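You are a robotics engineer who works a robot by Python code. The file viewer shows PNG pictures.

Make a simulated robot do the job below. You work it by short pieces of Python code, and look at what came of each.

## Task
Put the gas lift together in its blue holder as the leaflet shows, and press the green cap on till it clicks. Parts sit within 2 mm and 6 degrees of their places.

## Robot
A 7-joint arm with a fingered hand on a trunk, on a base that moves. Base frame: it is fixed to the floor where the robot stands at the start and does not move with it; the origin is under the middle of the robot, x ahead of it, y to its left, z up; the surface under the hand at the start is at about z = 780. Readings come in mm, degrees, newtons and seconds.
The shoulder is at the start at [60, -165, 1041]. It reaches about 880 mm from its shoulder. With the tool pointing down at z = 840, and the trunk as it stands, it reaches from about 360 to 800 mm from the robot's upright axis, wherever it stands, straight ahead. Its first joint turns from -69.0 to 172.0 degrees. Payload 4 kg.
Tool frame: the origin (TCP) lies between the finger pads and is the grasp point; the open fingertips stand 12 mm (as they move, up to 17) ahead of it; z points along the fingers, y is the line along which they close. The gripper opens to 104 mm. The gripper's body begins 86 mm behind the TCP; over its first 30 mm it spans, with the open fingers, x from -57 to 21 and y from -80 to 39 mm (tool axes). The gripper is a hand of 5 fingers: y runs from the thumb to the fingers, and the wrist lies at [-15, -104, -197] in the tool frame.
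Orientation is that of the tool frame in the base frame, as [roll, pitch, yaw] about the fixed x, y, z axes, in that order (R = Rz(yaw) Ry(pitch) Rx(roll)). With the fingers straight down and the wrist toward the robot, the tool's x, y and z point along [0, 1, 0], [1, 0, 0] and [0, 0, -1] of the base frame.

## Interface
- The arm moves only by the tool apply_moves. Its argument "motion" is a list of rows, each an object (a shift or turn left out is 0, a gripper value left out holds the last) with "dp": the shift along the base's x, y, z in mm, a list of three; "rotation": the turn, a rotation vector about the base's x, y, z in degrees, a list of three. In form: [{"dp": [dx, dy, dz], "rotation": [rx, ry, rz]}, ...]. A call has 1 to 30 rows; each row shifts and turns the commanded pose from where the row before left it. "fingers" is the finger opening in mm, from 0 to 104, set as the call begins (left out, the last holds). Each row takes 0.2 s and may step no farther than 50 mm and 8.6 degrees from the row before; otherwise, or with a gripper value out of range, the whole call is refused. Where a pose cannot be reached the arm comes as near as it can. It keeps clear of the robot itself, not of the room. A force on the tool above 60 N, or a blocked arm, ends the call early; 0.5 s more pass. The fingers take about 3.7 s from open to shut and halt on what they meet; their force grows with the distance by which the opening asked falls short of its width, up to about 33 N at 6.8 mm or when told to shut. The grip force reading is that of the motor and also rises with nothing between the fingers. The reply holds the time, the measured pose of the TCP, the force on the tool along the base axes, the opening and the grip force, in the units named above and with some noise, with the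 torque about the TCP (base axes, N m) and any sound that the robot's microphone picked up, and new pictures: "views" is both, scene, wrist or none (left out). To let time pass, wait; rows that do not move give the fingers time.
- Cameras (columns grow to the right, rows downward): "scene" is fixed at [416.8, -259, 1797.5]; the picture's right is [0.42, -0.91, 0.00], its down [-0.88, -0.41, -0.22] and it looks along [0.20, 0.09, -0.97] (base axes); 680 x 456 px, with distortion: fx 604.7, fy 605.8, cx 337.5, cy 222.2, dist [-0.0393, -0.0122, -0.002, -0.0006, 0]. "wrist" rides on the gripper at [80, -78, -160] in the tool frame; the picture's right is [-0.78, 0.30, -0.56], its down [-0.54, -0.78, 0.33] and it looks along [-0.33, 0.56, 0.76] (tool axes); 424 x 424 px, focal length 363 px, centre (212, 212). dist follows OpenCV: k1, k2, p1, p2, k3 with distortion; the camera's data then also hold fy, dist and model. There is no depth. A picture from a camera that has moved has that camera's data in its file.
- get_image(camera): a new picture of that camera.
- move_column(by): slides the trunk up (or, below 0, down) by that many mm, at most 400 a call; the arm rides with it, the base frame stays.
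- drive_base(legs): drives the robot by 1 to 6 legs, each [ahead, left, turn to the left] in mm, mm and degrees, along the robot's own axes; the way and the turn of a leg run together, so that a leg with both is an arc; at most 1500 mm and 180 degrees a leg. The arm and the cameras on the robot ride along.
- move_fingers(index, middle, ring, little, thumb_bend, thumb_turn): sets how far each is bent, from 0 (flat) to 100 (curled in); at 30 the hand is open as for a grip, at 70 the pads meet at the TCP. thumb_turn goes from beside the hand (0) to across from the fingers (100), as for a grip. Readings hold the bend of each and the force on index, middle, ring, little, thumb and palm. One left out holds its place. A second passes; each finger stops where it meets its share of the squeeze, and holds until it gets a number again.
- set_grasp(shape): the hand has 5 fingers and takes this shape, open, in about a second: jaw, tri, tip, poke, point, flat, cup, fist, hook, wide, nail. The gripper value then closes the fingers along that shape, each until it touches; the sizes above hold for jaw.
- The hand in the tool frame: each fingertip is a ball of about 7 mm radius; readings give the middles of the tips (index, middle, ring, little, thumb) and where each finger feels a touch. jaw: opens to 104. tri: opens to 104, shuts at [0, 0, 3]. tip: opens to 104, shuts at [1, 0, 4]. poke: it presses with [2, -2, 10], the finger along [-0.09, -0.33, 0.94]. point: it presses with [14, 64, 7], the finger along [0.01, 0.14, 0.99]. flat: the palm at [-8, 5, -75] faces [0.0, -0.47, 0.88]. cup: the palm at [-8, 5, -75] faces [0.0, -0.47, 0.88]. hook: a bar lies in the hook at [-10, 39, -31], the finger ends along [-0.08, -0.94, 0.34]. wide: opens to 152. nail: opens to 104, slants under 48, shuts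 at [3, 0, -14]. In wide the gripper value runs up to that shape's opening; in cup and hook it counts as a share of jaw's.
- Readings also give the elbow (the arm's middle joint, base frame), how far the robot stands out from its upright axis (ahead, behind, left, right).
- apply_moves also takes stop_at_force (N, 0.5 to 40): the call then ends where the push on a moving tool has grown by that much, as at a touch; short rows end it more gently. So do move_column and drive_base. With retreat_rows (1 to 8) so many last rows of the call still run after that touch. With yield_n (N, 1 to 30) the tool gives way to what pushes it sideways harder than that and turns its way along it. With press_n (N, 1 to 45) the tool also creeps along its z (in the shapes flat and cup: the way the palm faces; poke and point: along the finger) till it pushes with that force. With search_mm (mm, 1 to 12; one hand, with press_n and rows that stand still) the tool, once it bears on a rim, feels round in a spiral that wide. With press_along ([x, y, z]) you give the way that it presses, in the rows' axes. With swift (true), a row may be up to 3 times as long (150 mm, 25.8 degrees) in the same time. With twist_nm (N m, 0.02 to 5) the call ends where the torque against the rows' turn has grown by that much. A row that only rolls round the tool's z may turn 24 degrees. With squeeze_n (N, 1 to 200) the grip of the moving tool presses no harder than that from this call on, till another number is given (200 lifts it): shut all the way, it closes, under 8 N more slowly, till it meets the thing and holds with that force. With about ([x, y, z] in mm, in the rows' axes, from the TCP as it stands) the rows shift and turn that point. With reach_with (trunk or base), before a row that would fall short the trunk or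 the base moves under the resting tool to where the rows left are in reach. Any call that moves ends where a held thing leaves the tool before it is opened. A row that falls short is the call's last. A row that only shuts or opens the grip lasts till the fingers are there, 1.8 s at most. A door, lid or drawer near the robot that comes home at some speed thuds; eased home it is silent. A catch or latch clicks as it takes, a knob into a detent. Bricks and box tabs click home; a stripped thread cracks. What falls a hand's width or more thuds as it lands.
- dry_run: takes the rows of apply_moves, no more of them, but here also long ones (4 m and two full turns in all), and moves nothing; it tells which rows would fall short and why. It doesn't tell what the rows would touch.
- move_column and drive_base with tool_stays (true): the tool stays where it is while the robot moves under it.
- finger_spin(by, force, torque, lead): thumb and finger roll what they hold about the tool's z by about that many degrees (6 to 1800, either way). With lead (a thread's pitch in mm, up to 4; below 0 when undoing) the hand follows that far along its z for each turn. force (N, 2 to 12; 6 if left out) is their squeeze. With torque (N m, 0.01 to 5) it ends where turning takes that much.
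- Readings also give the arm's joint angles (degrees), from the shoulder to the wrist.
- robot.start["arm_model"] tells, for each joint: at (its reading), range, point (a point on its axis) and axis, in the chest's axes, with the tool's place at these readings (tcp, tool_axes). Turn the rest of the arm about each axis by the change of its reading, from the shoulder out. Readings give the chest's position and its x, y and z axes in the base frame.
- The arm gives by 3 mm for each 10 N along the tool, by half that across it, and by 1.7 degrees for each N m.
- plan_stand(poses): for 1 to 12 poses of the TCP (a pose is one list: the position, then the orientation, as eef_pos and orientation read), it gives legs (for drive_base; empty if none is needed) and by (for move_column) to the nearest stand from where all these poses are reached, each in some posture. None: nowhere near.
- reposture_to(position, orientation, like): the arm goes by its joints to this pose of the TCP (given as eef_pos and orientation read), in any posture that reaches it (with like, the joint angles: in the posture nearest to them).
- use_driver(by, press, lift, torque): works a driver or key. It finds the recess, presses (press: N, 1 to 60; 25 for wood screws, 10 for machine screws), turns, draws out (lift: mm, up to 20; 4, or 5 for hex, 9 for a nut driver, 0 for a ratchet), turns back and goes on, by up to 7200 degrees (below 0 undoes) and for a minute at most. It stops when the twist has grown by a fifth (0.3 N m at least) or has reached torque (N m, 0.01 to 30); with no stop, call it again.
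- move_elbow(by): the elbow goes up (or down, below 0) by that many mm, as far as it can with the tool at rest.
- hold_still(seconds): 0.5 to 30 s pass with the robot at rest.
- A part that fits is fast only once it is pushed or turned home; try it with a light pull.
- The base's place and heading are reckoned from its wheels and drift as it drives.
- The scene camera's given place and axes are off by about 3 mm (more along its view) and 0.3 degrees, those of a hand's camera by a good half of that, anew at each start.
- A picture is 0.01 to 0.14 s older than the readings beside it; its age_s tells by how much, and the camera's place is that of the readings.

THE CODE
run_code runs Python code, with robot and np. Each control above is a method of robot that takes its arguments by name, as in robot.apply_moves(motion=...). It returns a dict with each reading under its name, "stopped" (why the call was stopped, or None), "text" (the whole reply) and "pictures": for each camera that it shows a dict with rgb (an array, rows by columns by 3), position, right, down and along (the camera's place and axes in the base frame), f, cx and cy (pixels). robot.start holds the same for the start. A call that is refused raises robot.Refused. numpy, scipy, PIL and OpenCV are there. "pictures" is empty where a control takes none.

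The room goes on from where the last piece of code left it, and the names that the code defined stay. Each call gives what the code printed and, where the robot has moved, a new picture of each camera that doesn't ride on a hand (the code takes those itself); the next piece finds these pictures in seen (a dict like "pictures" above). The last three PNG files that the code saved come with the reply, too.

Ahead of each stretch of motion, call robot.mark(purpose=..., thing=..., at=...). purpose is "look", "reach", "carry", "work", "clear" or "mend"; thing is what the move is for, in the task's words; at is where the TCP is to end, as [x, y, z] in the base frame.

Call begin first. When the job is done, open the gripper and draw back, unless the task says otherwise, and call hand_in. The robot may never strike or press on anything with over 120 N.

Request:
begin()

```text
The code runs in /workdir/runs/start0.
time: 0.0
eef_pos: [498.4, -156.0, 954.3]
orientation: [-179.9, -0.1, 90.0]
force: [0.2, -0.5, 0.0]
moment: [0.0, -0.01, -0.05]
finger_gap: 103.8
finger_force: 0.0
shape: jaw
bend: [30.0, 30.0, 30.0, 30.0, 30.0, 97.0]
finger forces: [0.0, 0.0, 0.0, 0.1, 0.0, 0.0]
fingertips: [[5.9, 58.0, 2.9], [-10.1, 59.5, 4.4], [-28.2, 58.8, -0.5], [-42.8, 57.2, -19.2], [0.1, -59.1, 2.1]]
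joint angles: [60.7, 40.0, -29.8, 123.2, 51.8, -115.5, 47.9]
elbow: [300.3, -374.2, 927.7]
trunk travel left (down, up): [-536.0, 374.0]
robot x, y, heading: [2.1, -0.1, -0.0]
stands out: [574.0, 240.0, 240.0, 456.0]
chest position: [2.0, -2.6, 1041.9]
chest axes: [[1.0, 0.0, -0.0024], [0.0, 1.0, 0.0026], [0.0024, -0.0026, 1.0]]
at 0 s; pictures: scene
```

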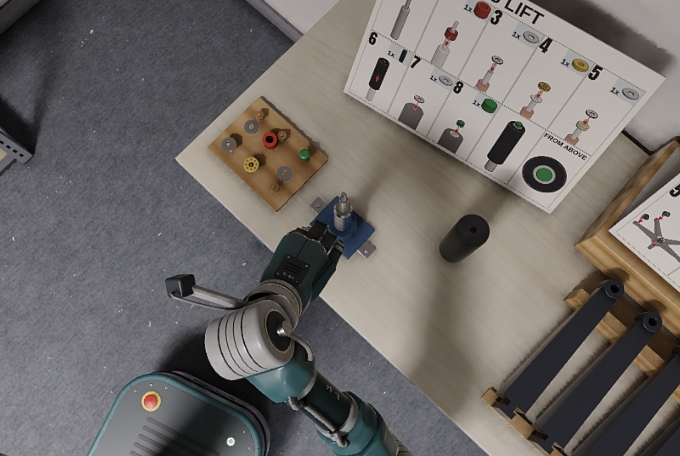

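```python
from PIL import Image
import cv2
print(robot.start.keys())
print(robot.start['arm_model'])
s=robot.get_image(camera='scene'); w=robot.get_image(camera='wrist')
S0=s['pictures']['scene']; W0=w['pictures']['wrist']
print({k:v for k,v in S0.items() if k!='rgb'})
print({k:v for k,v in W0.items() if k!='rgb'})
def crop(p,box,sc,name):
    rgb=p['rgb'] if isinstance(p,dict) else p
    im=Image.fromarray(np.asarray(rgb).astype(np.uint8)).crop(box)
    im=im.resize((int(im.width*sc),int(im.height*sc)),Image.BICUBIC); im.save(name)
crop(S0,(330,0,680,220),4,'a.png')
crop(S0,(190,80,400,280),6,'b.png')
crop(W0,(0,0,424,424),2.5,'c.png')
```

```text
dict_keys(['stopped', 'text', 'time', 'eef_pos', 'orientation', 'force', 'moment', 'finger_gap', 'finger_force', 'shape', 'bend', 'finger forces', 'fingertips', 'joint angles', 'elbow', 'trunk travel left (down, up)', 'robot x, y, heading', 'stands out', 'chest position', 'chest axes', 'pictures', 'arm_model'])
{'at': [60.68, 40.04, -29.84, 123.23, 51.84, -115.5, 47.93], 'range': [[-66.0, 170.0], [-23.0, 147.0], [-147.0, 147.0], [2.0, 144.0], [-164.0, 164.0], [-115.0, 115.0], [-172.0, 172.0]], 'point': [[57.5, -92.3, 0.3], [57.5, -162.3, 0.5], [125.7, -228.0, -37.4], [298.8, -373.7, -113.9], [340.3, -311.4, -41.2], [388.5, -164.9, 112.3], [421.8, -165.1, 68.5]], 'axis': [[0.0, -1.0, 0.0026], [-0.4875, -0.0023, -0.8731], [0.6684, -0.6443, -0.3716], [-0.2446, -0.6622, 0.7082], [0.2213, 0.673, 0.7057], [0.5911, -0.6682, 0.4518], [0.6048, -0.0034, -0.7963]], 'slides': [False, False, False, False, False, False, False], 'tcp': [493.7, -150.8, -84.6], 'tool_axes': [[0.0, 1.0, -0.0043], [1.0, 0.0, 0.0038], [0.0038, -0.0043, -1.0]]}
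{'position': array([ 416.8, -259. , 1797.5]), 'right': array([ 0.4232, -0.906 ,  0.    ]), 'down': array([-0.8832, -0.4126, -0.2229]), 'along': array([ 0.2019,  0.0943, -0.9748]), 'f': 604.7, 'cx': 337.5, 'cy': 222.2, 'fy': 605.8, 'dist': array([-0.0393, -0.0122, -0.002 , -0.0006,  0.    ]), 'model': 'radial', 'age_s': 0.025}
{'position': array([ 420.1,  -76.1, 1113.8]), 'right': array([ 0.298 , -0.7762,  0.5556]), 'down': array([-0.7768, -0.5355, -0.3313]), 'along': array([ 0.5547, -0.3328, -0.7626]), 'f': 362.8, 'cx': 212.0, 'cy': 212.0, 'age_s': 0.038}
at 0 s; pictures: a.png, b.png, c.png
```

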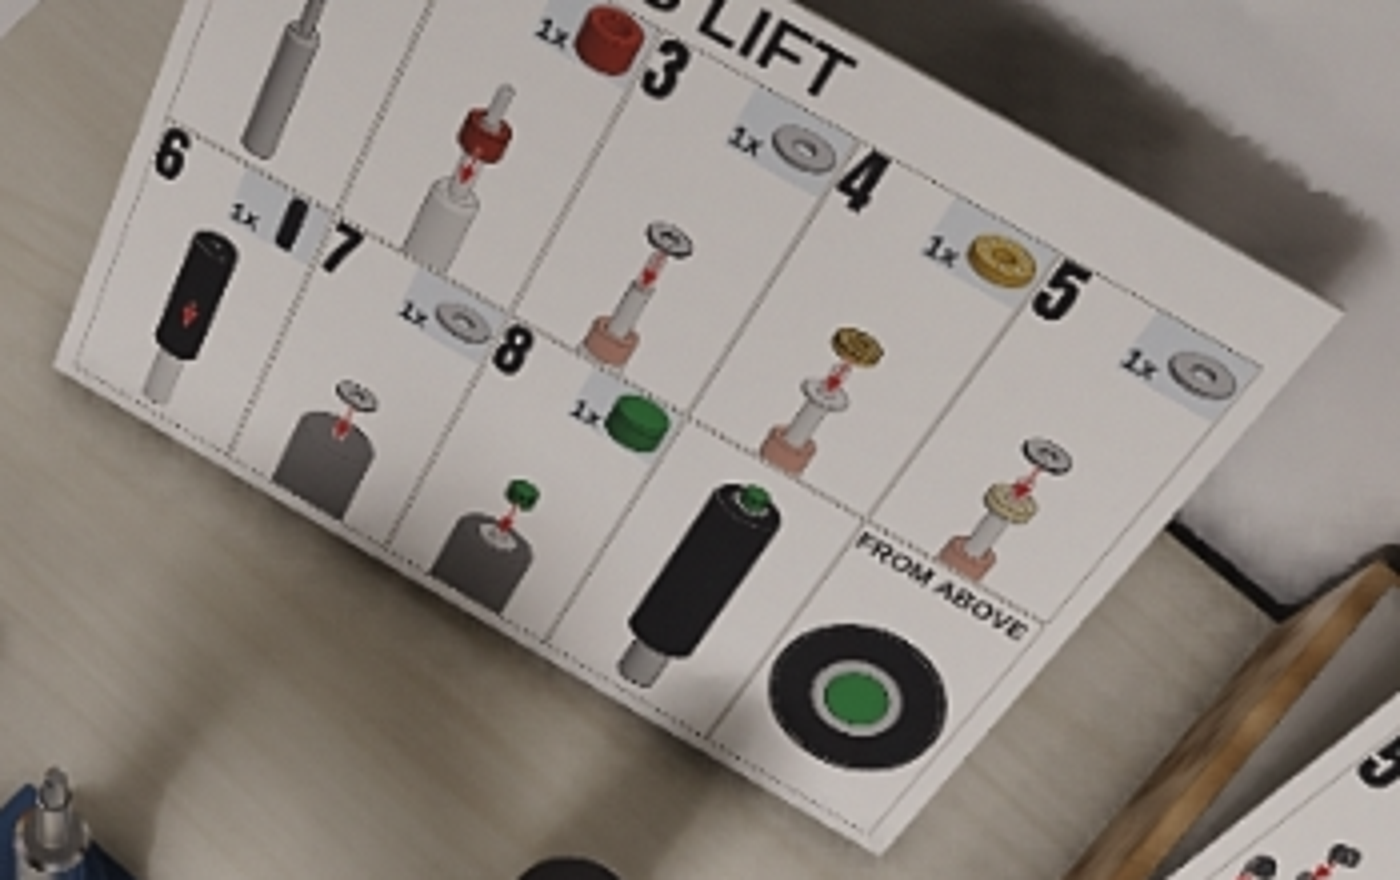

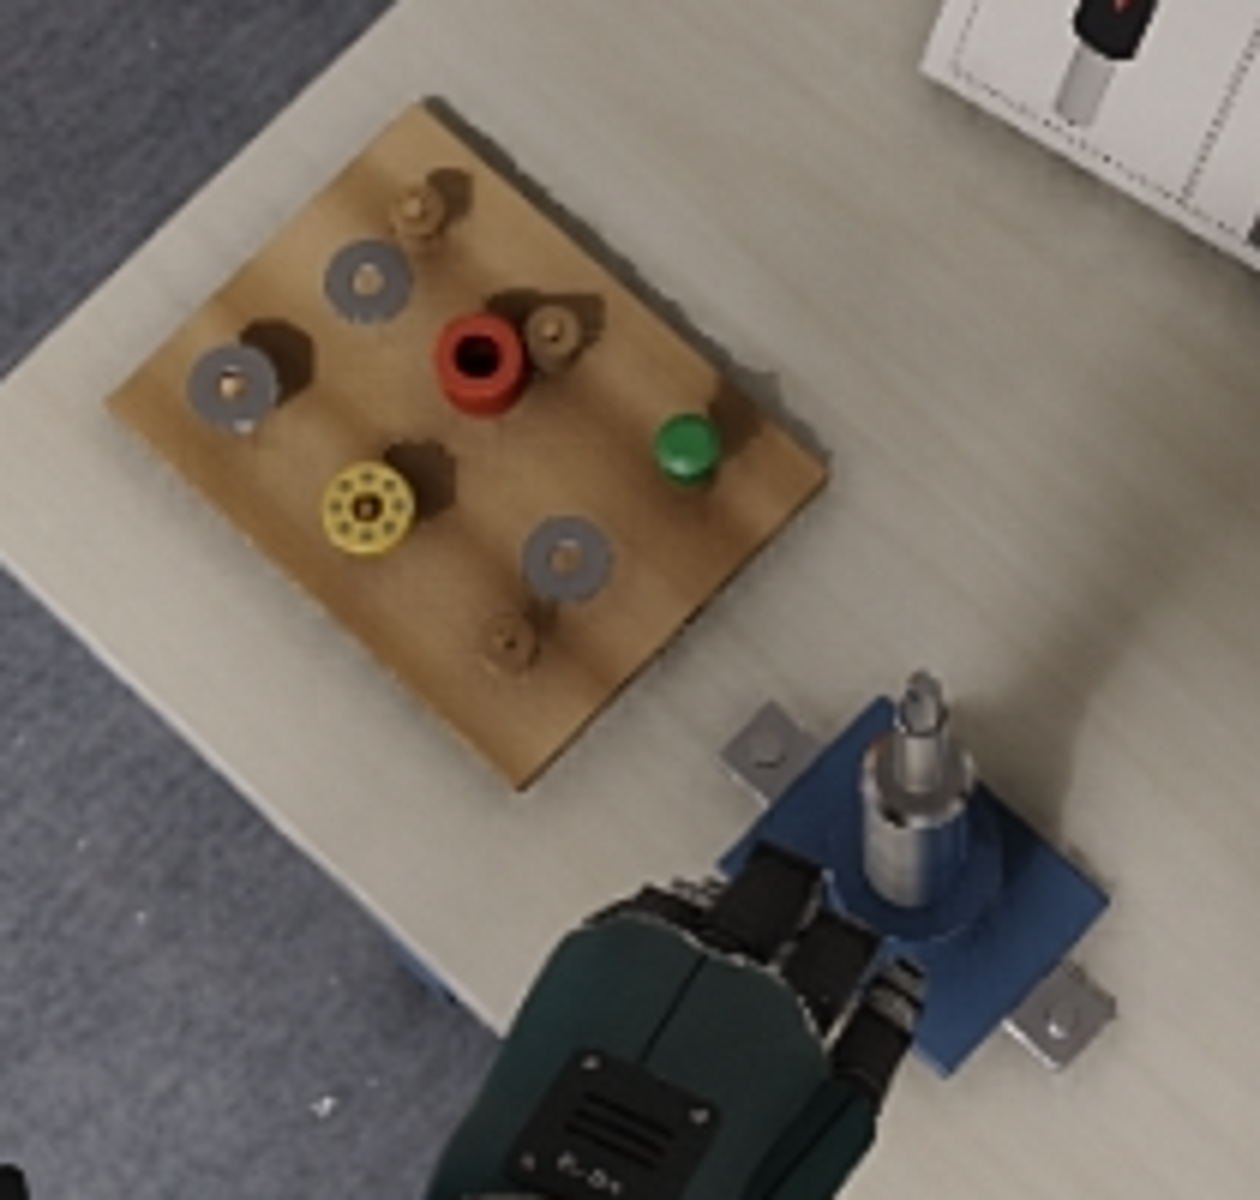

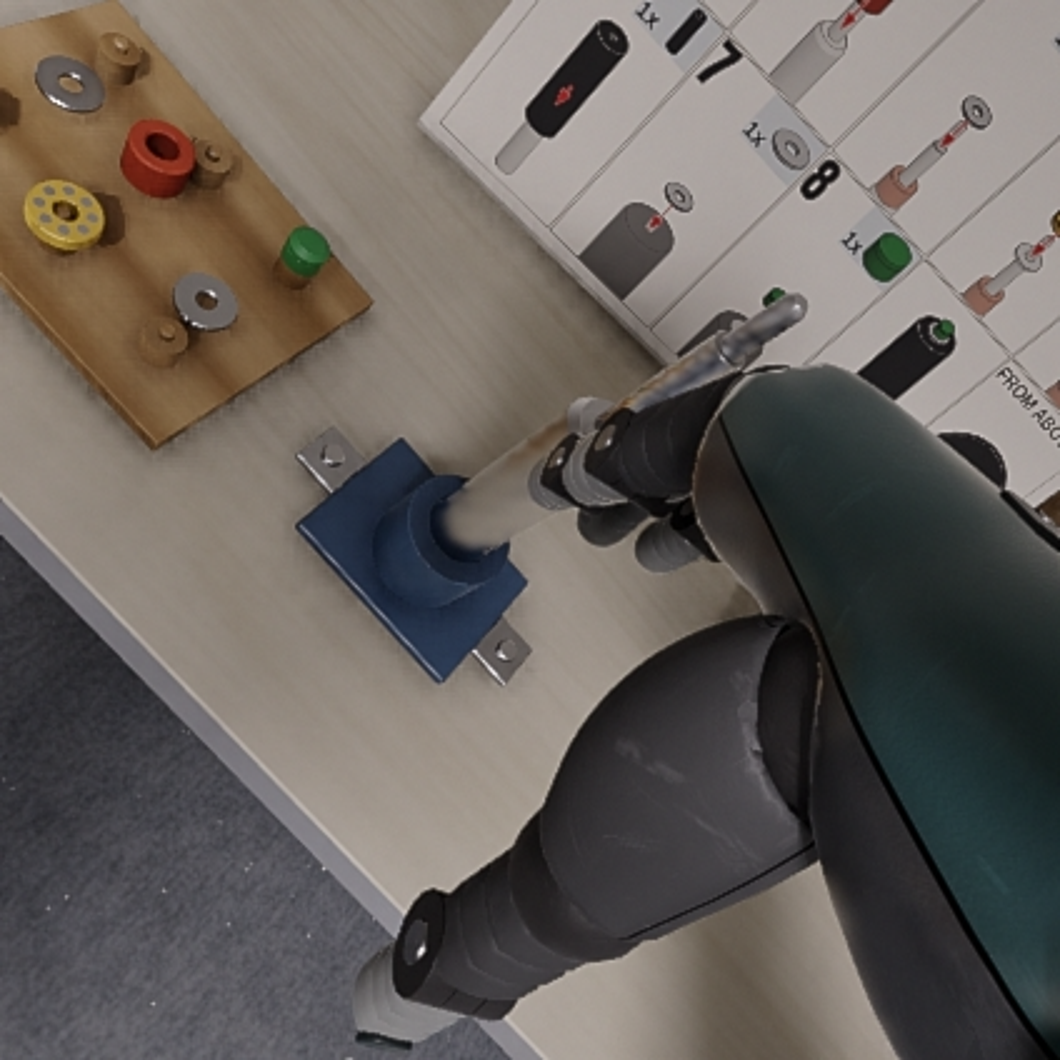

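```python
from scipy.spatial.transform import Rotation as Rot
from scipy.optimize import least_squares
def avg(cam,n=12):
    ims=[];ps=[];rs=[]
    for i in range(n):
        r=robot.get_image(camera=cam); p=r['pictures'][cam]; ims.append(p['rgb'].astype(float)); ps.append(p); rs.append(r)
    q=dict(ps[-1]); q['rgb']=np.mean(ims,0)
    for k in ['position','right','down','along']:
        q[k]=np.mean([p[k] for p in ps],0)
    if 'eef_pos' in rs[0]:
        q['eef']=np.mean([r['eef_pos'] for r in rs],0)
        q['R']=Rot.from_euler('xyz',[r['orientation'] for r in rs],degrees=True).mean().as_matrix()
    return q
r=robot.get_image(camera='wrist'); print(r.keys()); print(r['text'])
S0=avg('scene',16); W0=avg('wrist',16)
def ray(p,u,v):
    x=(u-p['cx'])/p['f']; y=(v-p['cy'])/p.get('fy',p['f'])
    if 'dist' in p:
        K=np.array([[p['f'],0,p['cx']],[0,p['fy'],p['cy']],[0,0,1]])
        x,y=cv2.undistortPoints(np.array([[[u,v]]],float),K,np.array(p['dist']))[0,0]
    d=x*p['right']+y*p['down']+p['along']; return d/np.linalg.norm(d)
def onz(p,u,v,z):
    d=ray(p,u,v); return p['position']+d*(z-p['position'][2])/d[2]
def proj(p,X):
    X=np.atleast_2d(X)-p['position']
    x=X@p['right']/(X@p['along']); y=X@p['down']/(X@p['along'])
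    if 'dist' in p:
        k1,k2,p1,p2,k3=p['dist']; r2=x*x+y*y; g=1+k1*r2+k2*r2*r2
        x,y=x*g+2*p1*x*y+p2*(r2+2*x*x), y*g+p1*(r2+2*y*y)+2*p2*x*y
    return np.stack([p['f']*x+p['cx'],p.get('fy',p['f'])*y+p['cy']],-1)
def tri(obs):
    A=np.zeros((3,3));b=np.zeros(3)
    for p,u,v in obs:
        d=ray(p,u,v);M=np.eye(3)-np.outer(d,d);A+=M;b+=M@p['position']
    X=np.linalg.solve(A,b)
    return X,[np.round(proj(p,X)[0]-[u,v],1) for p,u,v in obs]
from PIL import ImageDraw
def crop(p,box,sc,name,pts=None,gain=1.0,grid=10,lines=None):
    rgb=p['rgb'] if isinstance(p,dict) else p
    im=Image.fromarray(np.clip(np.asarray(rgb)*gain,0,255).astype(np.uint8)).crop(box)
    im=im.resize((int(im.width*sc),int(im.height*sc)),Image.BICUBIC)
    d=ImageDraw.Draw(im)
    f=lambda u,v:((u+0.5-box[0])*sc,(v+0.5-box[1])*sc)
    if grid:
        for u in range((box[0]//grid+1)*grid,box[2],grid):
            x,_=f(u,0); d.line([x,0,x,8],fill=(255,255,0)); d.text((x+2,8),str(u),fill=(255,255,0))
        for v in range((box[1]//grid+1)*grid,box[3],grid):
            _,y=f(0,v); d.line([0,y,8,y],fill=(255,255,0)); d.text((10,y-5),str(v),fill=(255,255,0))
    if pts is not None:
        for u,v in pts:
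            x,y=f(u,v); d.ellipse([x-1.2,y-1.2,x+1.2,y+1.2],fill=(0,255,255))
    im.save(name)
crop(W0,(170,100,340,250),7,'a.png',gain=1.3)
crop(W0,(0,0,160,190),6.5,'b.png',gain=1.3)
crop(S0,(300,180,500,280),7,'c.png',gain=1.4)
```

```text
dict_keys(['stopped', 'text', 'taken', 'pictures'])
taken
at 0 s; pictures: a.png, b.png, c.png
```

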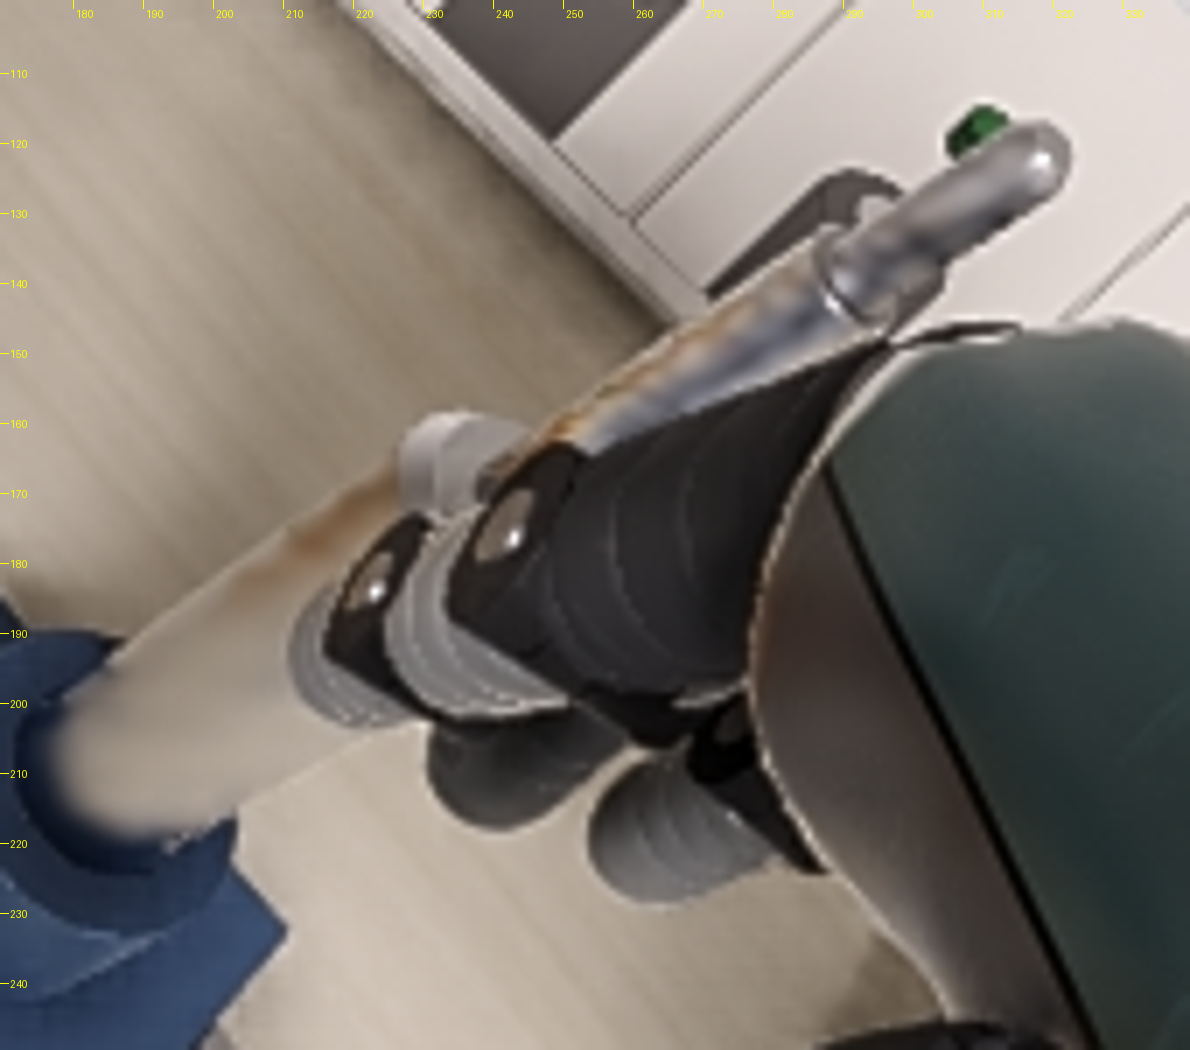

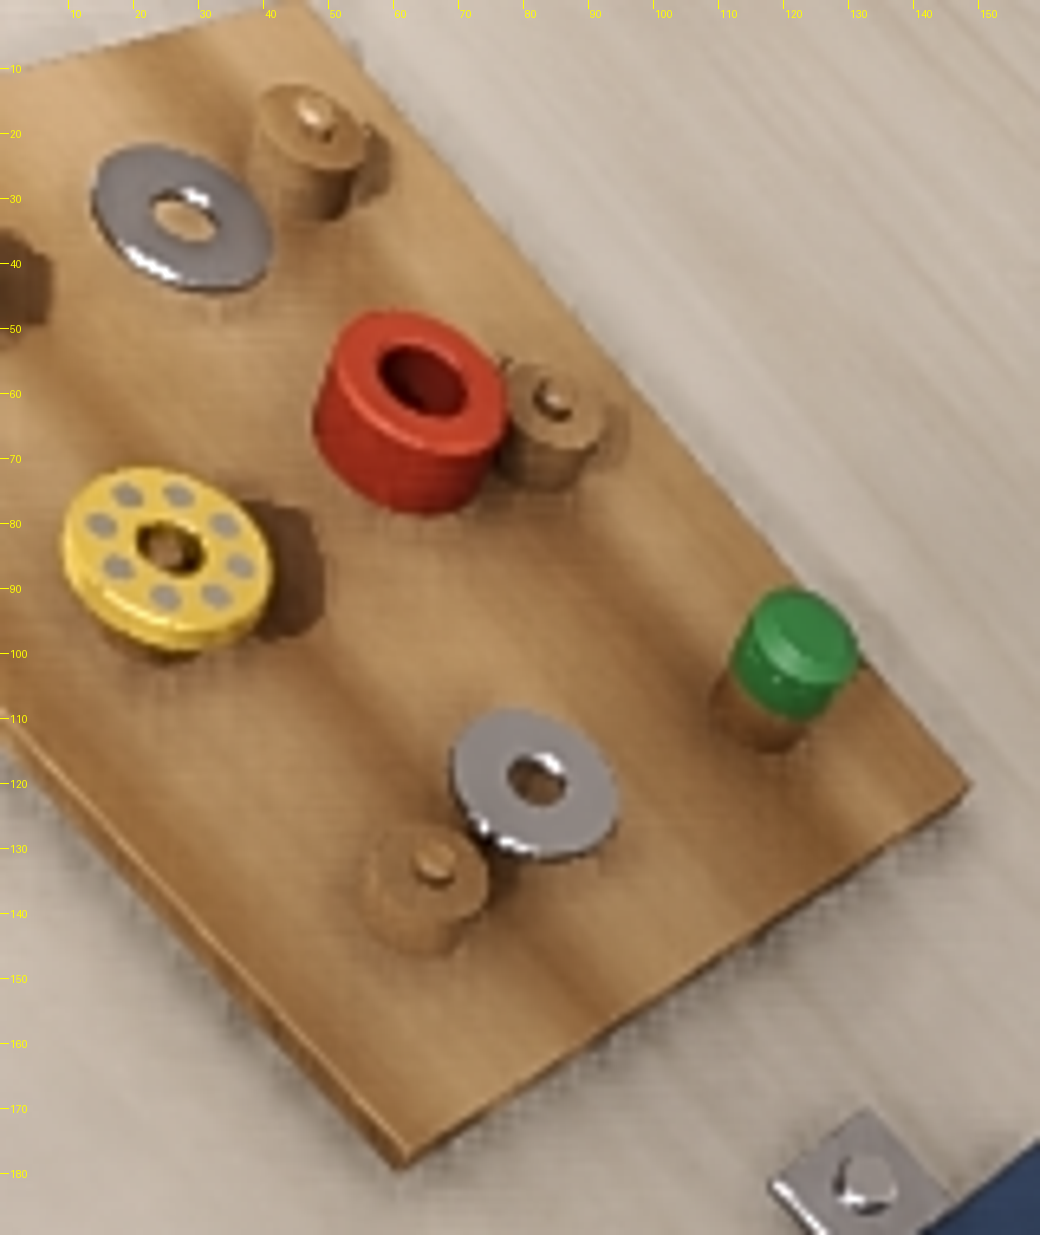

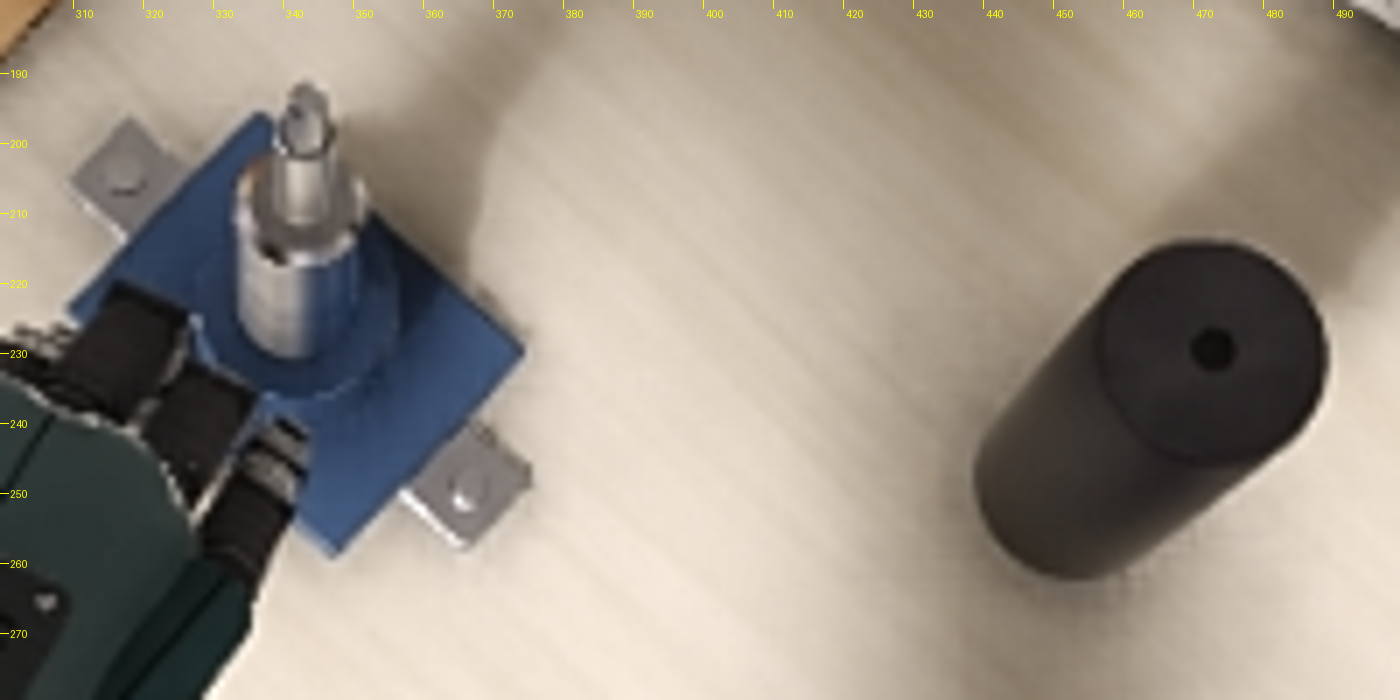

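```python
crop(S0,(200,90,335,215),9,'a.png',gain=1.3)
crop(W0,(110,160,230,280),9,'b.png',gain=1.4)
crop(W0,(330,140,424,240),9,'c.png',gain=1.6)
```

```text
at 0 s; pictures: a.png, b.png, c.png
```

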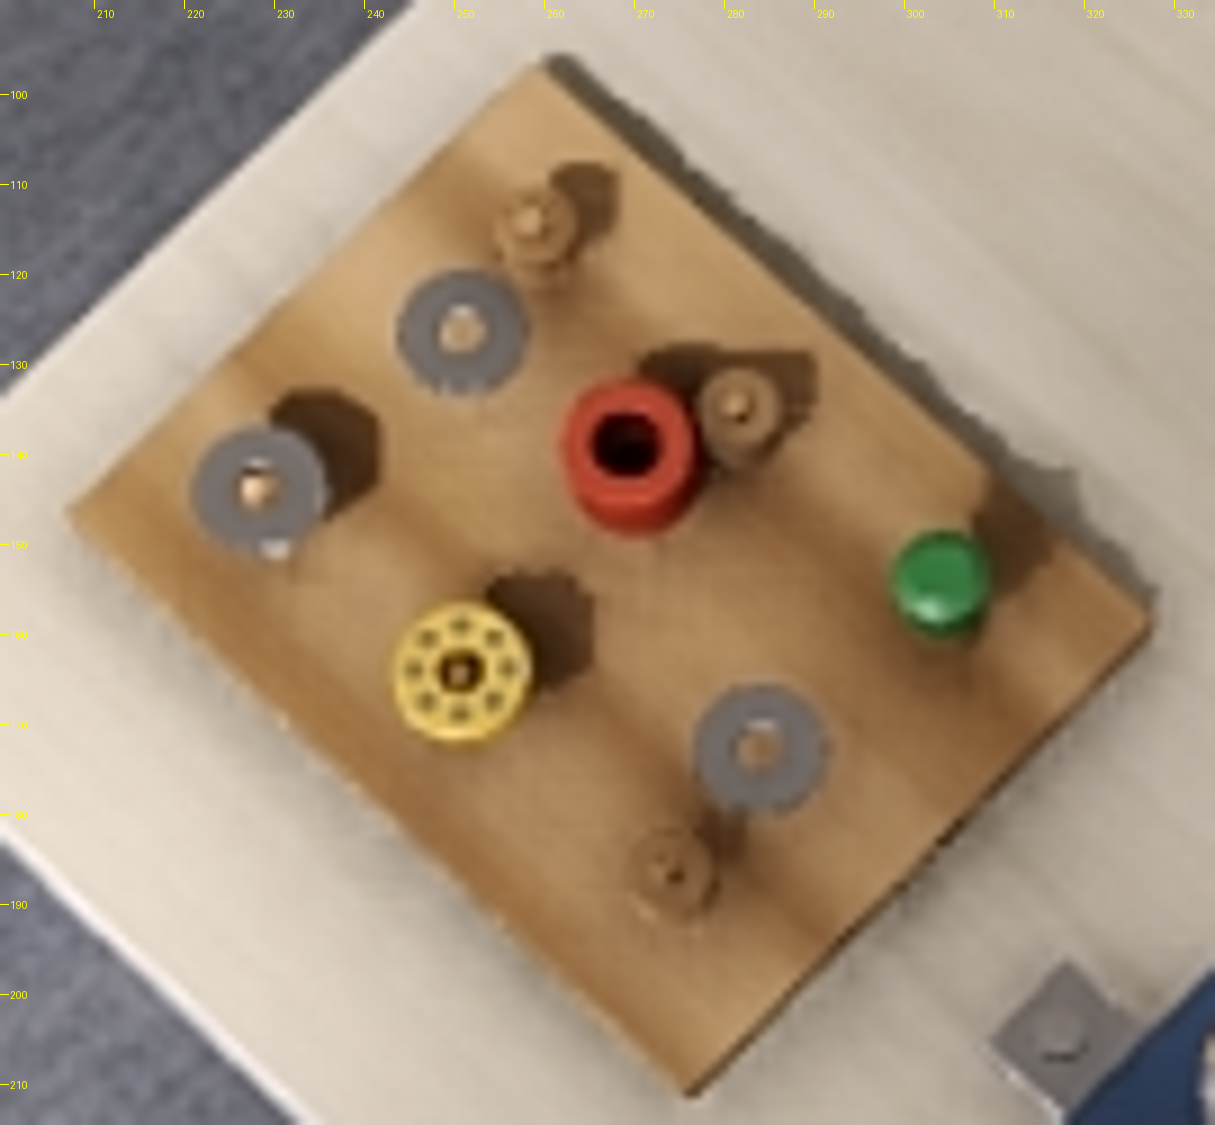

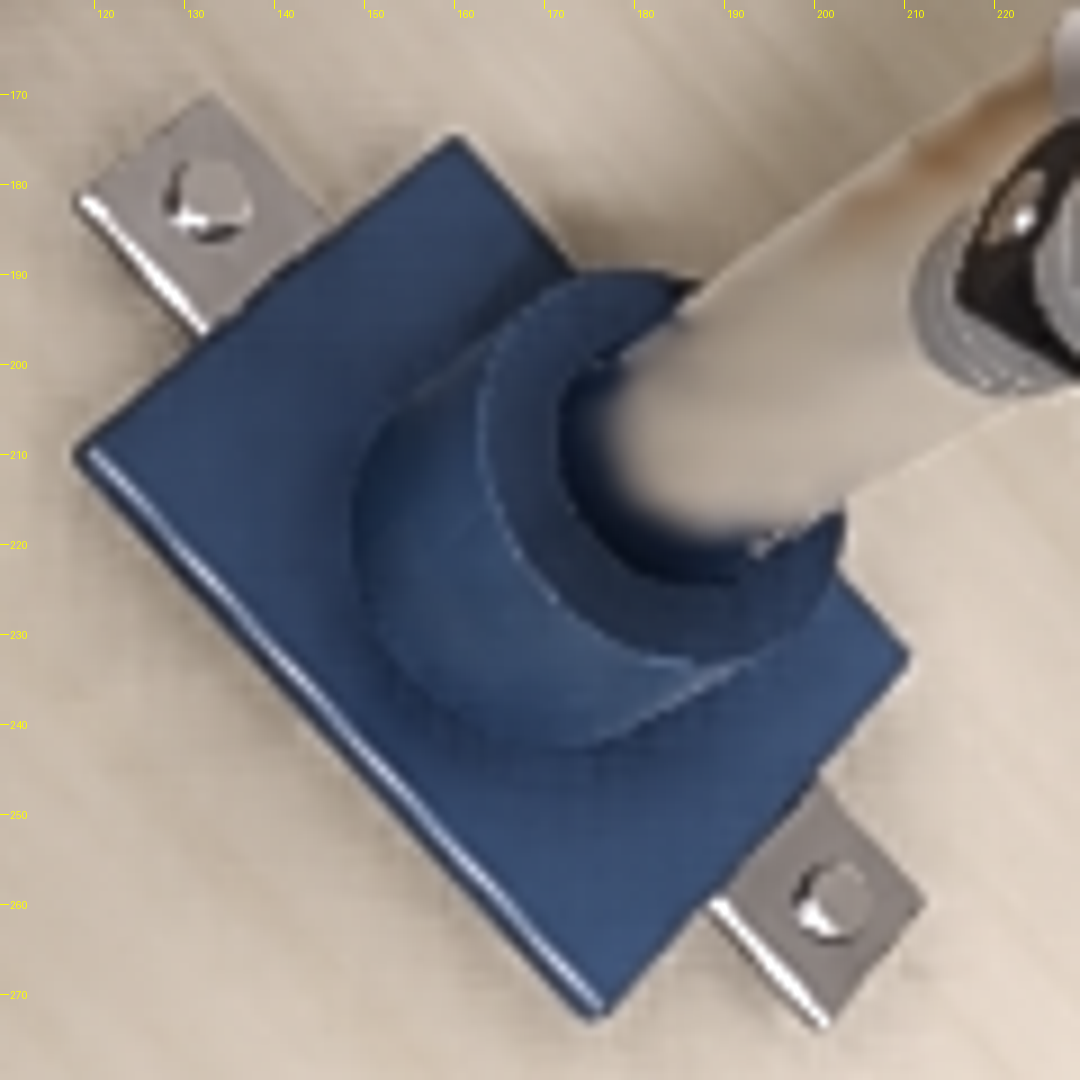

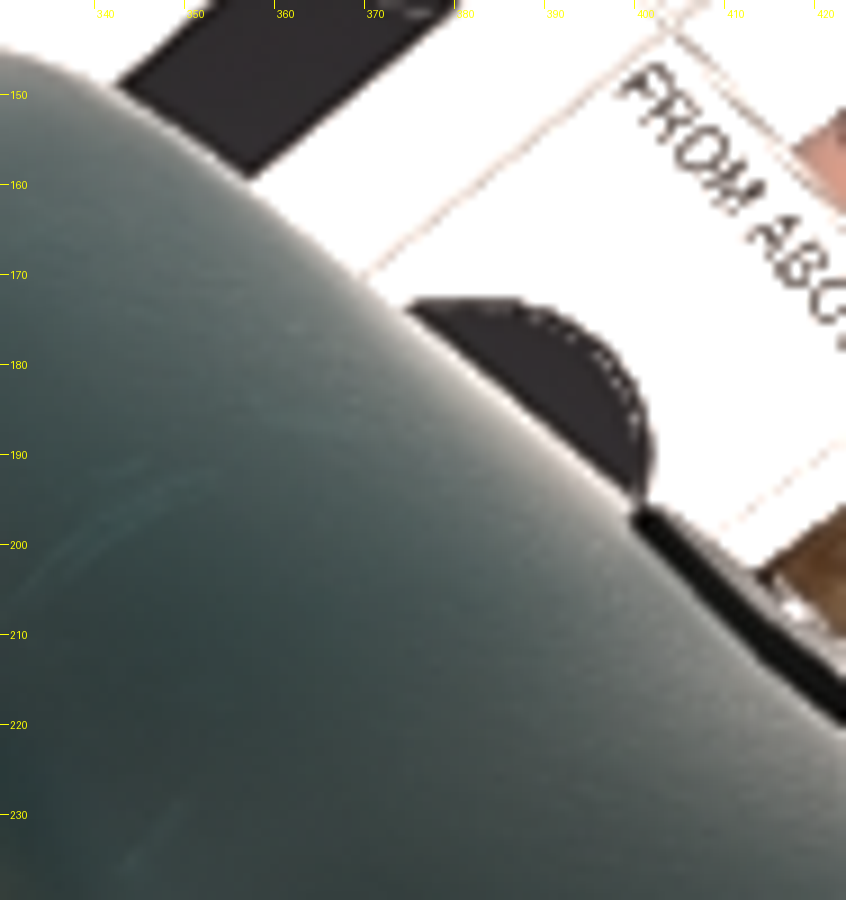

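```python
def fixw(p):
    p['cx']=211.5;p['cy']=211.5;return p
fixw(W0)
def px(box,sc,x,y): return (x/sc+box[0]-0.5,y/sc+box[1]-0.5)
sb=lambda x,y:px((200,90),9,x,y); wb=lambda x,y:px((0,0),6.5,x,y)
sh=lambda x,y:px((300,180),7,x,y); wh=lambda x,y:px((110,160),9,x,y); wr=lambda x,y:px((170,100),7,x,y)
P={'wA':(sb(462,331),wb(183,214)),'wB':(sb(760,748),wb(536,780)),'red':(sb(628,445),wb(422,381)),'yel':(sb(461,669),wb(170,547)),
'green':(sb(940,575),wb(802,634)),'post1':(sb(531,220),wb(315,116)),'post2':(sb(737,402),wb(554,393)),'post3':(sb(673,866),wb(435,858)),
'bc1':(sb(692,1093),wb(406,1156)),'bc2':(sb(1153,622),wb(971,786)),'bolt1':(sh(126,178),wh(213,194)),'bolt2':(sh(467,487),wh(838,896)),
'hc1':(sh(260,112),wh(457,135)),'hc2':(sh(526,350),wh(910,652)),'hc3':(sh(333,556),wh(602,1010)),'hc4':(sh(66,307),wh(88,450)),
'rodtip':(sh(306,102),wr(1032,160)),'shoulder':(sh(304,131),wr(880,277))}
X0={}
for k,(a,b) in P.items():
    X,e=tri([(S0,*a),(W0,*b)]);X0[k]=X;print(k,np.round(X,1),e)
print('tube bottom',onz(S0,*sh(1075,480),780))
for z in (900,920,930,940,950): print(onz(S0,*sh(1213,349),z), np.linalg.norm(onz(S0,*sh(1098,349),z)-onz(S0,*sh(1328,349),z)))
print('wC',onz(S0,*sb(258,490),806))
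```

```text
wA [722.5  52.2 776. ] [array([1.8, 0.8]), array([-3.1, -2.7])]
wB [667.2 -41.6 780.5] [array([1.8, 1.6]), array([-2.6, -3.5])]
red [709.5   6.5 793.2] [array([1.9, 1.1]), array([-2.9, -3.1])]
yel [655.4  15.9 790.9] [array([2. , 1.1]), array([-3.5, -3.2])]
green [707.7 -62.2 801.9] [array([1.7, 1.6]), array([-2.2, -3.3])]
post1 [744.9  45.7 789.8] [array([2. , 0.9]), array([-3.3, -3.1])]
post2 [726.9  -8.4 791.2] [array([1.8, 1.2]), array([-2.6, -3. ])]
post3 [636.4 -38.7 791.2] [array([1.6, 1.4]), array([-2.5, -3.2])]
bc1 [599.5 -59.3 776.8] [array([1.5, 1.9]), array([-2.3, -3.8])]
bc2 [ 722.3 -100.1  781. ] [array([1.6, 1.8]), array([-1.8, -3.3])]
bolt1 [ 637.8 -119.7  782.8] [array([1.1, 1.9]), array([-1.4, -3.4])]
bolt2 [ 601.2 -227.4  786.8] [array([0.4, 2.3]), array([-0.4, -3.5])]
hc1 [ 667.5 -142.6  780.4] [array([1.2, 2.1]), array([-1.3, -3.5])]
hc2 [ 639.2 -226.6  782.8] [array([0.6, 2.2]), array([-0.6, -3.3])]
hc3 [ 572.5 -204.7  786.2] [array([0.3, 2.1]), array([-0.3, -3.4])]
hc4 [ 601.  -121.1  783. ] [array([1.2, 2.7]), array([-1.5, -4.7])]
rodtip [ 620.8 -174.6  990.8] [array([1.5, 2.6]), array([-1.8, -6. ])]
shoulder [ 619.8 -175.   971. ] [array([1.5, 2.9]), array([-1.9, -6.4])]
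tube bottom [ 670.14255243 -359.16215866  780.        ]
[ 679.64751524 -363.51098073  900.        ] 50.23752231974373
[ 673.790189   -361.18204523  920.        ] 49.118023215125476
[ 670.86152588 -360.01757748  930.        ] 48.558273662816326
[ 667.93286275 -358.85310972  940.        ] 47.99852411050718
[ 665.00419963 -357.68864197  950.        ] 47.43877455819808
wC [667.7625043   67.60045627 806.        ]
at 0 s; pictures: none, as the robot has not moved
```

```python
poses=[[709,6,790],[722,52,785],[668,68,795],[667,-42,785],[620,-175,1030],[620,-175,940],[670,-359,900],[670,-359,1140],[620,-175,1150]]
for yaw in (120,135,150):
    r=robot.plan_stand(poses=[p+[180,0,yaw] for p in poses]); print(yaw,r['text'])
cur=np.array(robot.start['eef_pos']); rows=[]
for i,p in enumerate([[560,-40,950]]+poses):
    rows.append({'dp':list(map(float,np.array(p)-cur)),'rotation':[0,0,45 if i==0 else 0]}); cur=np.array(p)
r=robot.dry_run(motion=rows); print(r)
```

```text
120 legs: [[150.0, -75.0, 0.0]]
by: 0.0
135 legs: [[150.0, -75.0, 0.0]]
by: 0.0
150 legs: [[150.0, -75.0, 0.0]]
by: 100.0
{'stopped': None, 'text': 'would fall short: row 9 (row 9: the arm is stretched; short by 43.0 mm and 0.0 degrees; another posture of the arm reaches the last pose; with reach_with the robot looks for a place from which the rows are in reach)\nfingertips at the last pose, as now bent (base frame): [[656.0, -128.0, 1147.0], [668.0, -140.0, 1146.0], [680.0, -152.0, 1150.0], [690.0, -164.0, 1169.0], [577.0, -215.0, 1148.0]]', 'would fall short': 'row 9 (row 9: the arm is stretched; short by 43.0 mm and 0.0 degrees; another posture of the arm reaches the last pose; with reach_with the robot looks for a place from which the rows are in reach)', 'fingertips at the last pose, as now bent (base frame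)': [[656.0, -128.0, 1147.0], [668.0, -140.0, 1146.0], [680.0, -152.0, 1150.0], [690.0, -164.0, 1169.0], [577.0, -215.0, 1148.0]], 'pictures': {}}
at 0 s; pictures: scene
```

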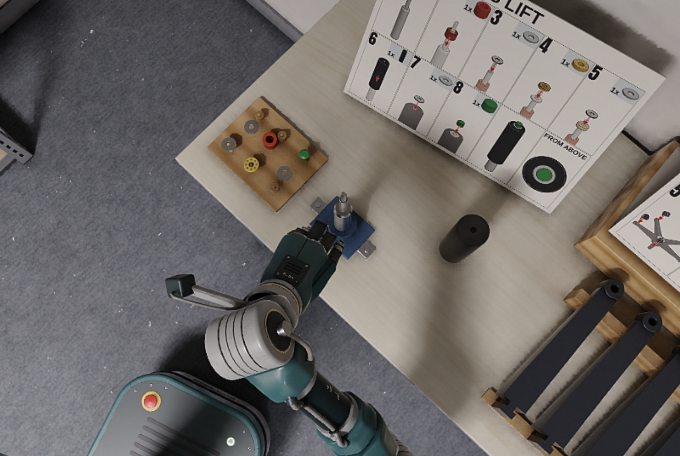

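```python
from scipy.interpolate import CubicSpline, PchipInterpolator
LAST=[robot.start]
def RY(yaw): return Rot.from_euler('xyz',[180,0,yaw],degrees=True)
def pose(r=None):
    r=r or LAST[0]; return np.array(r['eef_pos'],float), Rot.from_euler('xyz',r['orientation'],degrees=True)
def show(r,keys=('eef_pos','orientation','force','moment','finger_gap','finger_force','finger forces','fingertips')):
    print('stopped:',r['stopped']); 
    skip=('joint angles','elbow','trunk travel','robot x','stands out','chest','time','shape')
    print('\n'.join(l for l in r['text'].split('\n') if not l.startswith(skip)))
def keep(r): LAST[0]=r; return r
def bez(cp,t):
    cp=[np.array(c,float) for c in cp]
    while len(cp)>1: cp=[(1-t)*a+t*b for a,b in zip(cp[:-1],cp[1:])]
    return cp[0]
def mkrows(cps,R=None,step=35,nmin=2,rspan=(0,1),p0=None,R0=None):
    p,Rc=pose()
    if p0 is not None: p=np.array(p0,float)
    if R0 is not None: Rc=R0
    ts=np.linspace(0,1,400); C=np.array([bez([p]+list(cps),t) for t in ts])
    s=np.r_[0,np.cumsum(np.linalg.norm(np.diff(C,axis=0),axis=1))]+np.linspace(0,1e-6,400)
    rv=(R*Rc.inv()).as_rotvec(degrees=True) if R is not None else np.zeros(3)
    n=max(nmin,int(np.ceil(s[-1]*1.35/step)),int(np.ceil(np.linalg.norm(rv)*1.35/7/(rspan[1]-rspan[0]))))
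    u=np.linspace(0,1,n+1); e=0.3*u+0.7*(3*u**2-2*u**3)
    Q=np.stack([np.interp(e*s[-1],s,C[:,k]) for k in range(3)],1)
    er=np.clip((e-rspan[0])/(rspan[1]-rspan[0]),0,1)
    return [{'dp':[float(x) for x in Q[i+1]-Q[i]],'rotation':[float(x) for x in rv*(er[i+1]-er[i])]} for i in range(n)],Q
def go(cps,R=None,step=35,nmin=2,rspan=(0,1),**kw):
    rows,Q=mkrows(cps,R,step,nmin,rspan)
    return keep(robot.apply_moves(motion=rows,**kw))
def wpic(n=12):
    p=fixw(avg('wrist',n)); p['eef'],p['R']=pose(); p['tips']=np.array(LAST[0]['fingertips']); return p
W0['eef'],W0['R']=pose(); W0['tips']=np.array(robot.start['fingertips'])
rows,Q=mkrows([[500,-20,955],[660,5,930],[703,4,865]],RY(135)); print(np.round(Q))
print(robot.dry_run(motion=rows)['text'])
robot.mark(purpose='reach',thing='red buffer',at=[709,6,795])
r=keep(robot.set_grasp(shape='tri')); show(r)
r=go([[500,-20,955],[660,5,930],[703,4,865]],RY(135),fingers=44); show(r)
W1=wpic(); crop(W1,(0,0,424,424),2.8,'a.png',gain=1.2,grid=20)
```

```text
[[ 498. -156.  954.]
 [ 499. -145.  954.]
 [ 501. -128.  954.]
 [ 507. -106.  953.]
 [ 519.  -82.  951.]
 [ 538.  -59.  947.]
 [ 561.  -39.  941.]
 [ 588.  -23.  933.]
 [ 616.  -12.  923.]
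 [ 643.   -4.  912.]
 [ 666.    1.  899.]
 [ 684.    3.  886.]
 [ 696.    4.  874.]
 [ 703.    4.  865.]]
every row is in reach
fingertips at the last pose, as now bent (base frame): [[739.0, 50.0, 862.0], [751.0, 39.0, 861.0], [764.0, 27.0, 865.0], [773.0, 15.0, 884.0], [660.0, -37.0, 863.0]]
stopped: None
eef_pos: [498.1, -155.8, 954.0]
orientation: [-179.9, -0.1, 90.0]
force: [0.8, -0.2, -0.9]
moment: [-0.04, -0.02, -0.03]
finger_gap: 101.9
finger_force: 0.1
bend: [31.0, 30.0, 92.0, 92.0, 30.0, 97.0]
finger forces: [0.1, 0.0, 0.0, 0.0, 0.0, 0.1]
fingertips: [[9.0, 57.3, 3.3], [-8.2, 58.8, 3.9], [-25.6, -7.6, -49.3], [-37.0, -8.5, -56.0], [0.1, -59.1, 2.1]]
stopped: None
eef_pos: [702.2, 6.2, 865.9]
orientation: [179.9, -0.1, 135.1]
force: [-0.3, 0.4, 0.0]
moment: [0.0, -0.04, -0.01]
finger_gap: 43.2
finger_force: 0.1
bend: [53.0, 53.0, 95.0, 96.0, 53.0, 100.0]
finger forces: [0.0, 0.1, 0.0, 0.0, 0.0, 0.0]
fingertips: [[9.0, 28.6, 3.5], [-10.0, 28.9, 4.4], [-24.7, -6.6, -56.1], [-36.0, -7.9, -62.1], [0.0, -29.7, 3.1]]
joints allow a turn about the tool's z of: [120.0, -40.0]
at 5 s; pictures: scene, a.png
```

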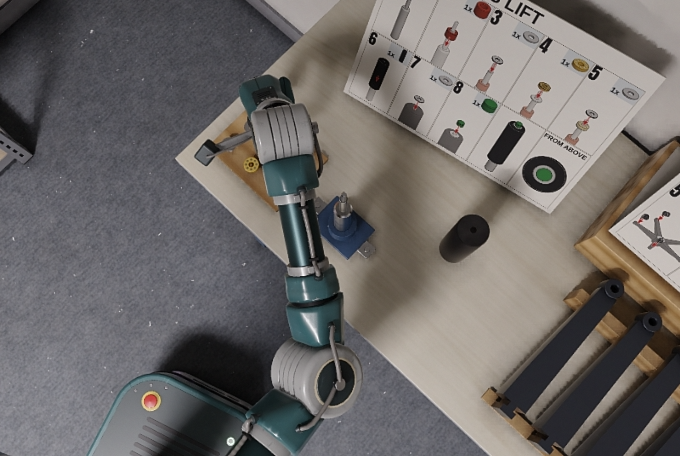

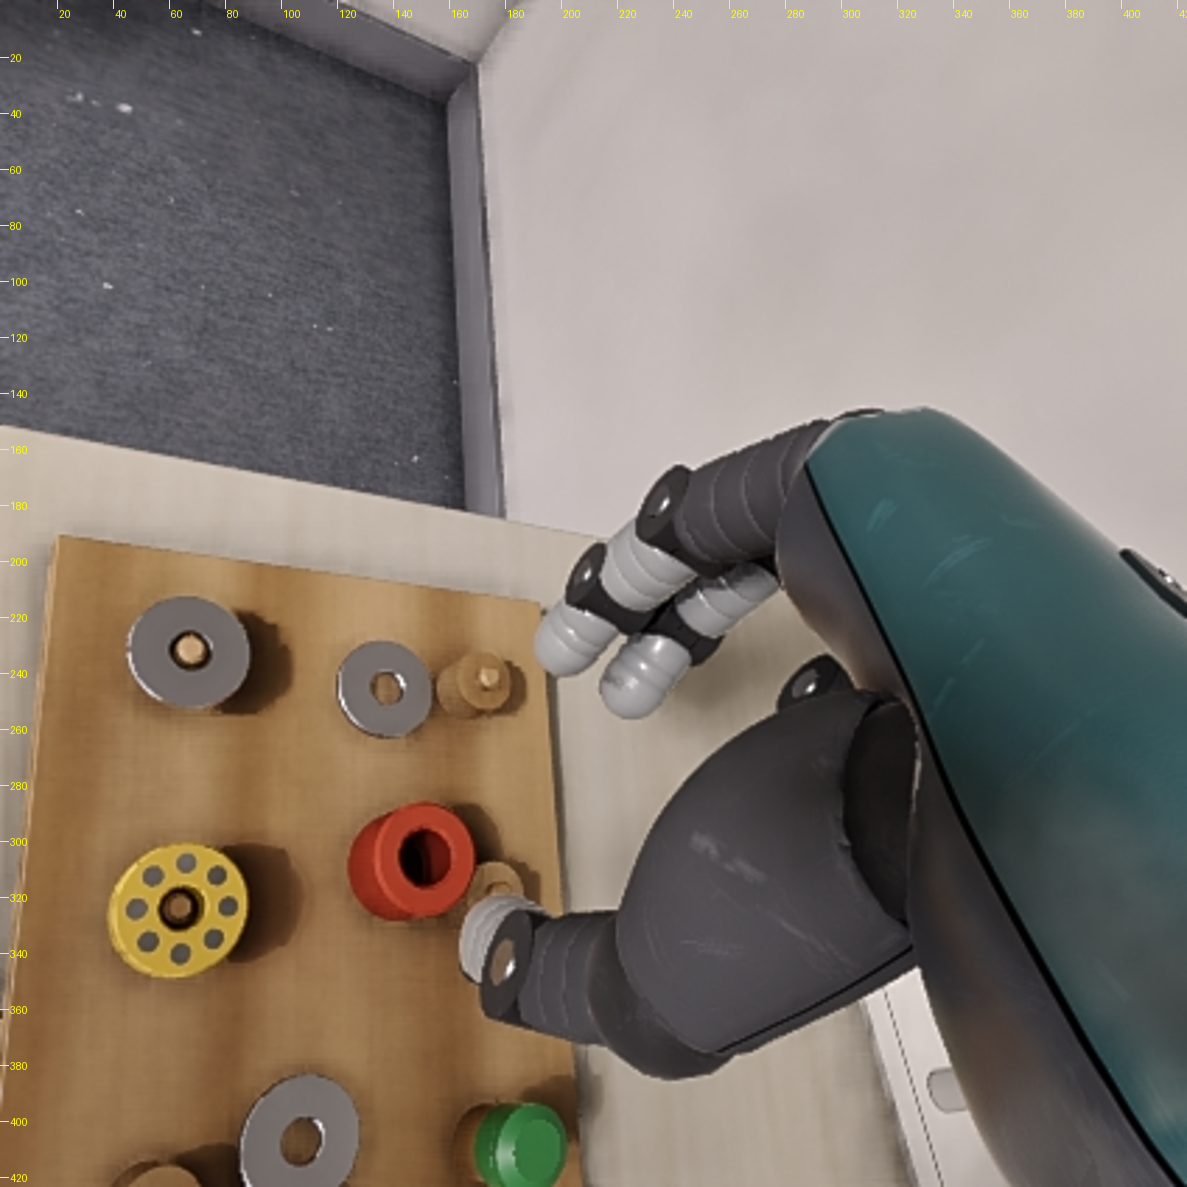

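```python
w1=lambda x,y:px((0,0),2.8,x,y)
P1={'wA':w1(386,688),'wB':w1(301,1140),'red':w1(425,857),'yel':w1(183,907),'green':w1(531,1149),'post1':w1(490,677)}
for k,c in P1.items():
    X,e=tri([(W0,*P[k][1]),(W1,*c)]); print(k,np.round(X,1),e,'scene res',np.round(proj(S0,X)[0]-P[k][0],1))
def tipsw(p): return p['eef']+p['R'].apply(p['tips'])
print(W1['R'].inv().apply(W1['position']-W1['eef']),W0['R'].inv().apply(W0['position']-W0['eef']))
crop(W1,(110,200,250,360),7,'a.png',gain=1.2,pts=proj(W1,tipsw(W1)))
crop(W1,(20,200,120,360),7,'b.png',gain=1.2)
ps=[robot.get_image(camera='wrist')['pictures']['wrist'] for i in range(5)]
for p in ps: print(p['position'],p['along'])
```

```text
wA [709.   43.5 790.3] [array([-0.4, -0.1]), array([0.3, 0.3])] scene res [1.7 6.2]
wB [658.6 -46.  789. ] [array([-0.7,  0. ]), array([0.9, 0.6])] scene res [1.4 5.4]
red [6.984e+02 4.000e-01 8.039e+02] [array([-0.5, -0. ]), array([0.6, 0.4])] scene res [1.5 5.8]
yel [644.6   8.5 804.4] [array([-0.4, -0.1]), array([0.5, 0.4])] scene res [1.9 5.8]
green [698.  -66.  809.9] [array([-0.4,  0.1]), array([0.6, 0.3])] scene res [1.  5.8]
post1 [733.3  37.9 800.5] [array([-0.3, -0.1]), array([0.3, 0.2])] scene res [2.3 5.9]
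[  80.46333223  -79.2003968  -160.49828446] [  80.17825818  -78.5780168  -159.2234034 ]
[ 589.3    6.5 1026.4] [ 0.6293  0.1597 -0.7606]
[ 589.3    6.5 1026.4] [ 0.6293  0.1597 -0.7606]
[ 589.3    6.5 1026.4] [ 0.6293  0.1597 -0.7606]
[ 589.3    6.5 1026.4] [ 0.6293  0.1597 -0.7606]
[ 589.3    6.5 1026.4] [ 0.6293  0.1597 -0.7606]
at 5 s; pictures: a.png, b.png
```

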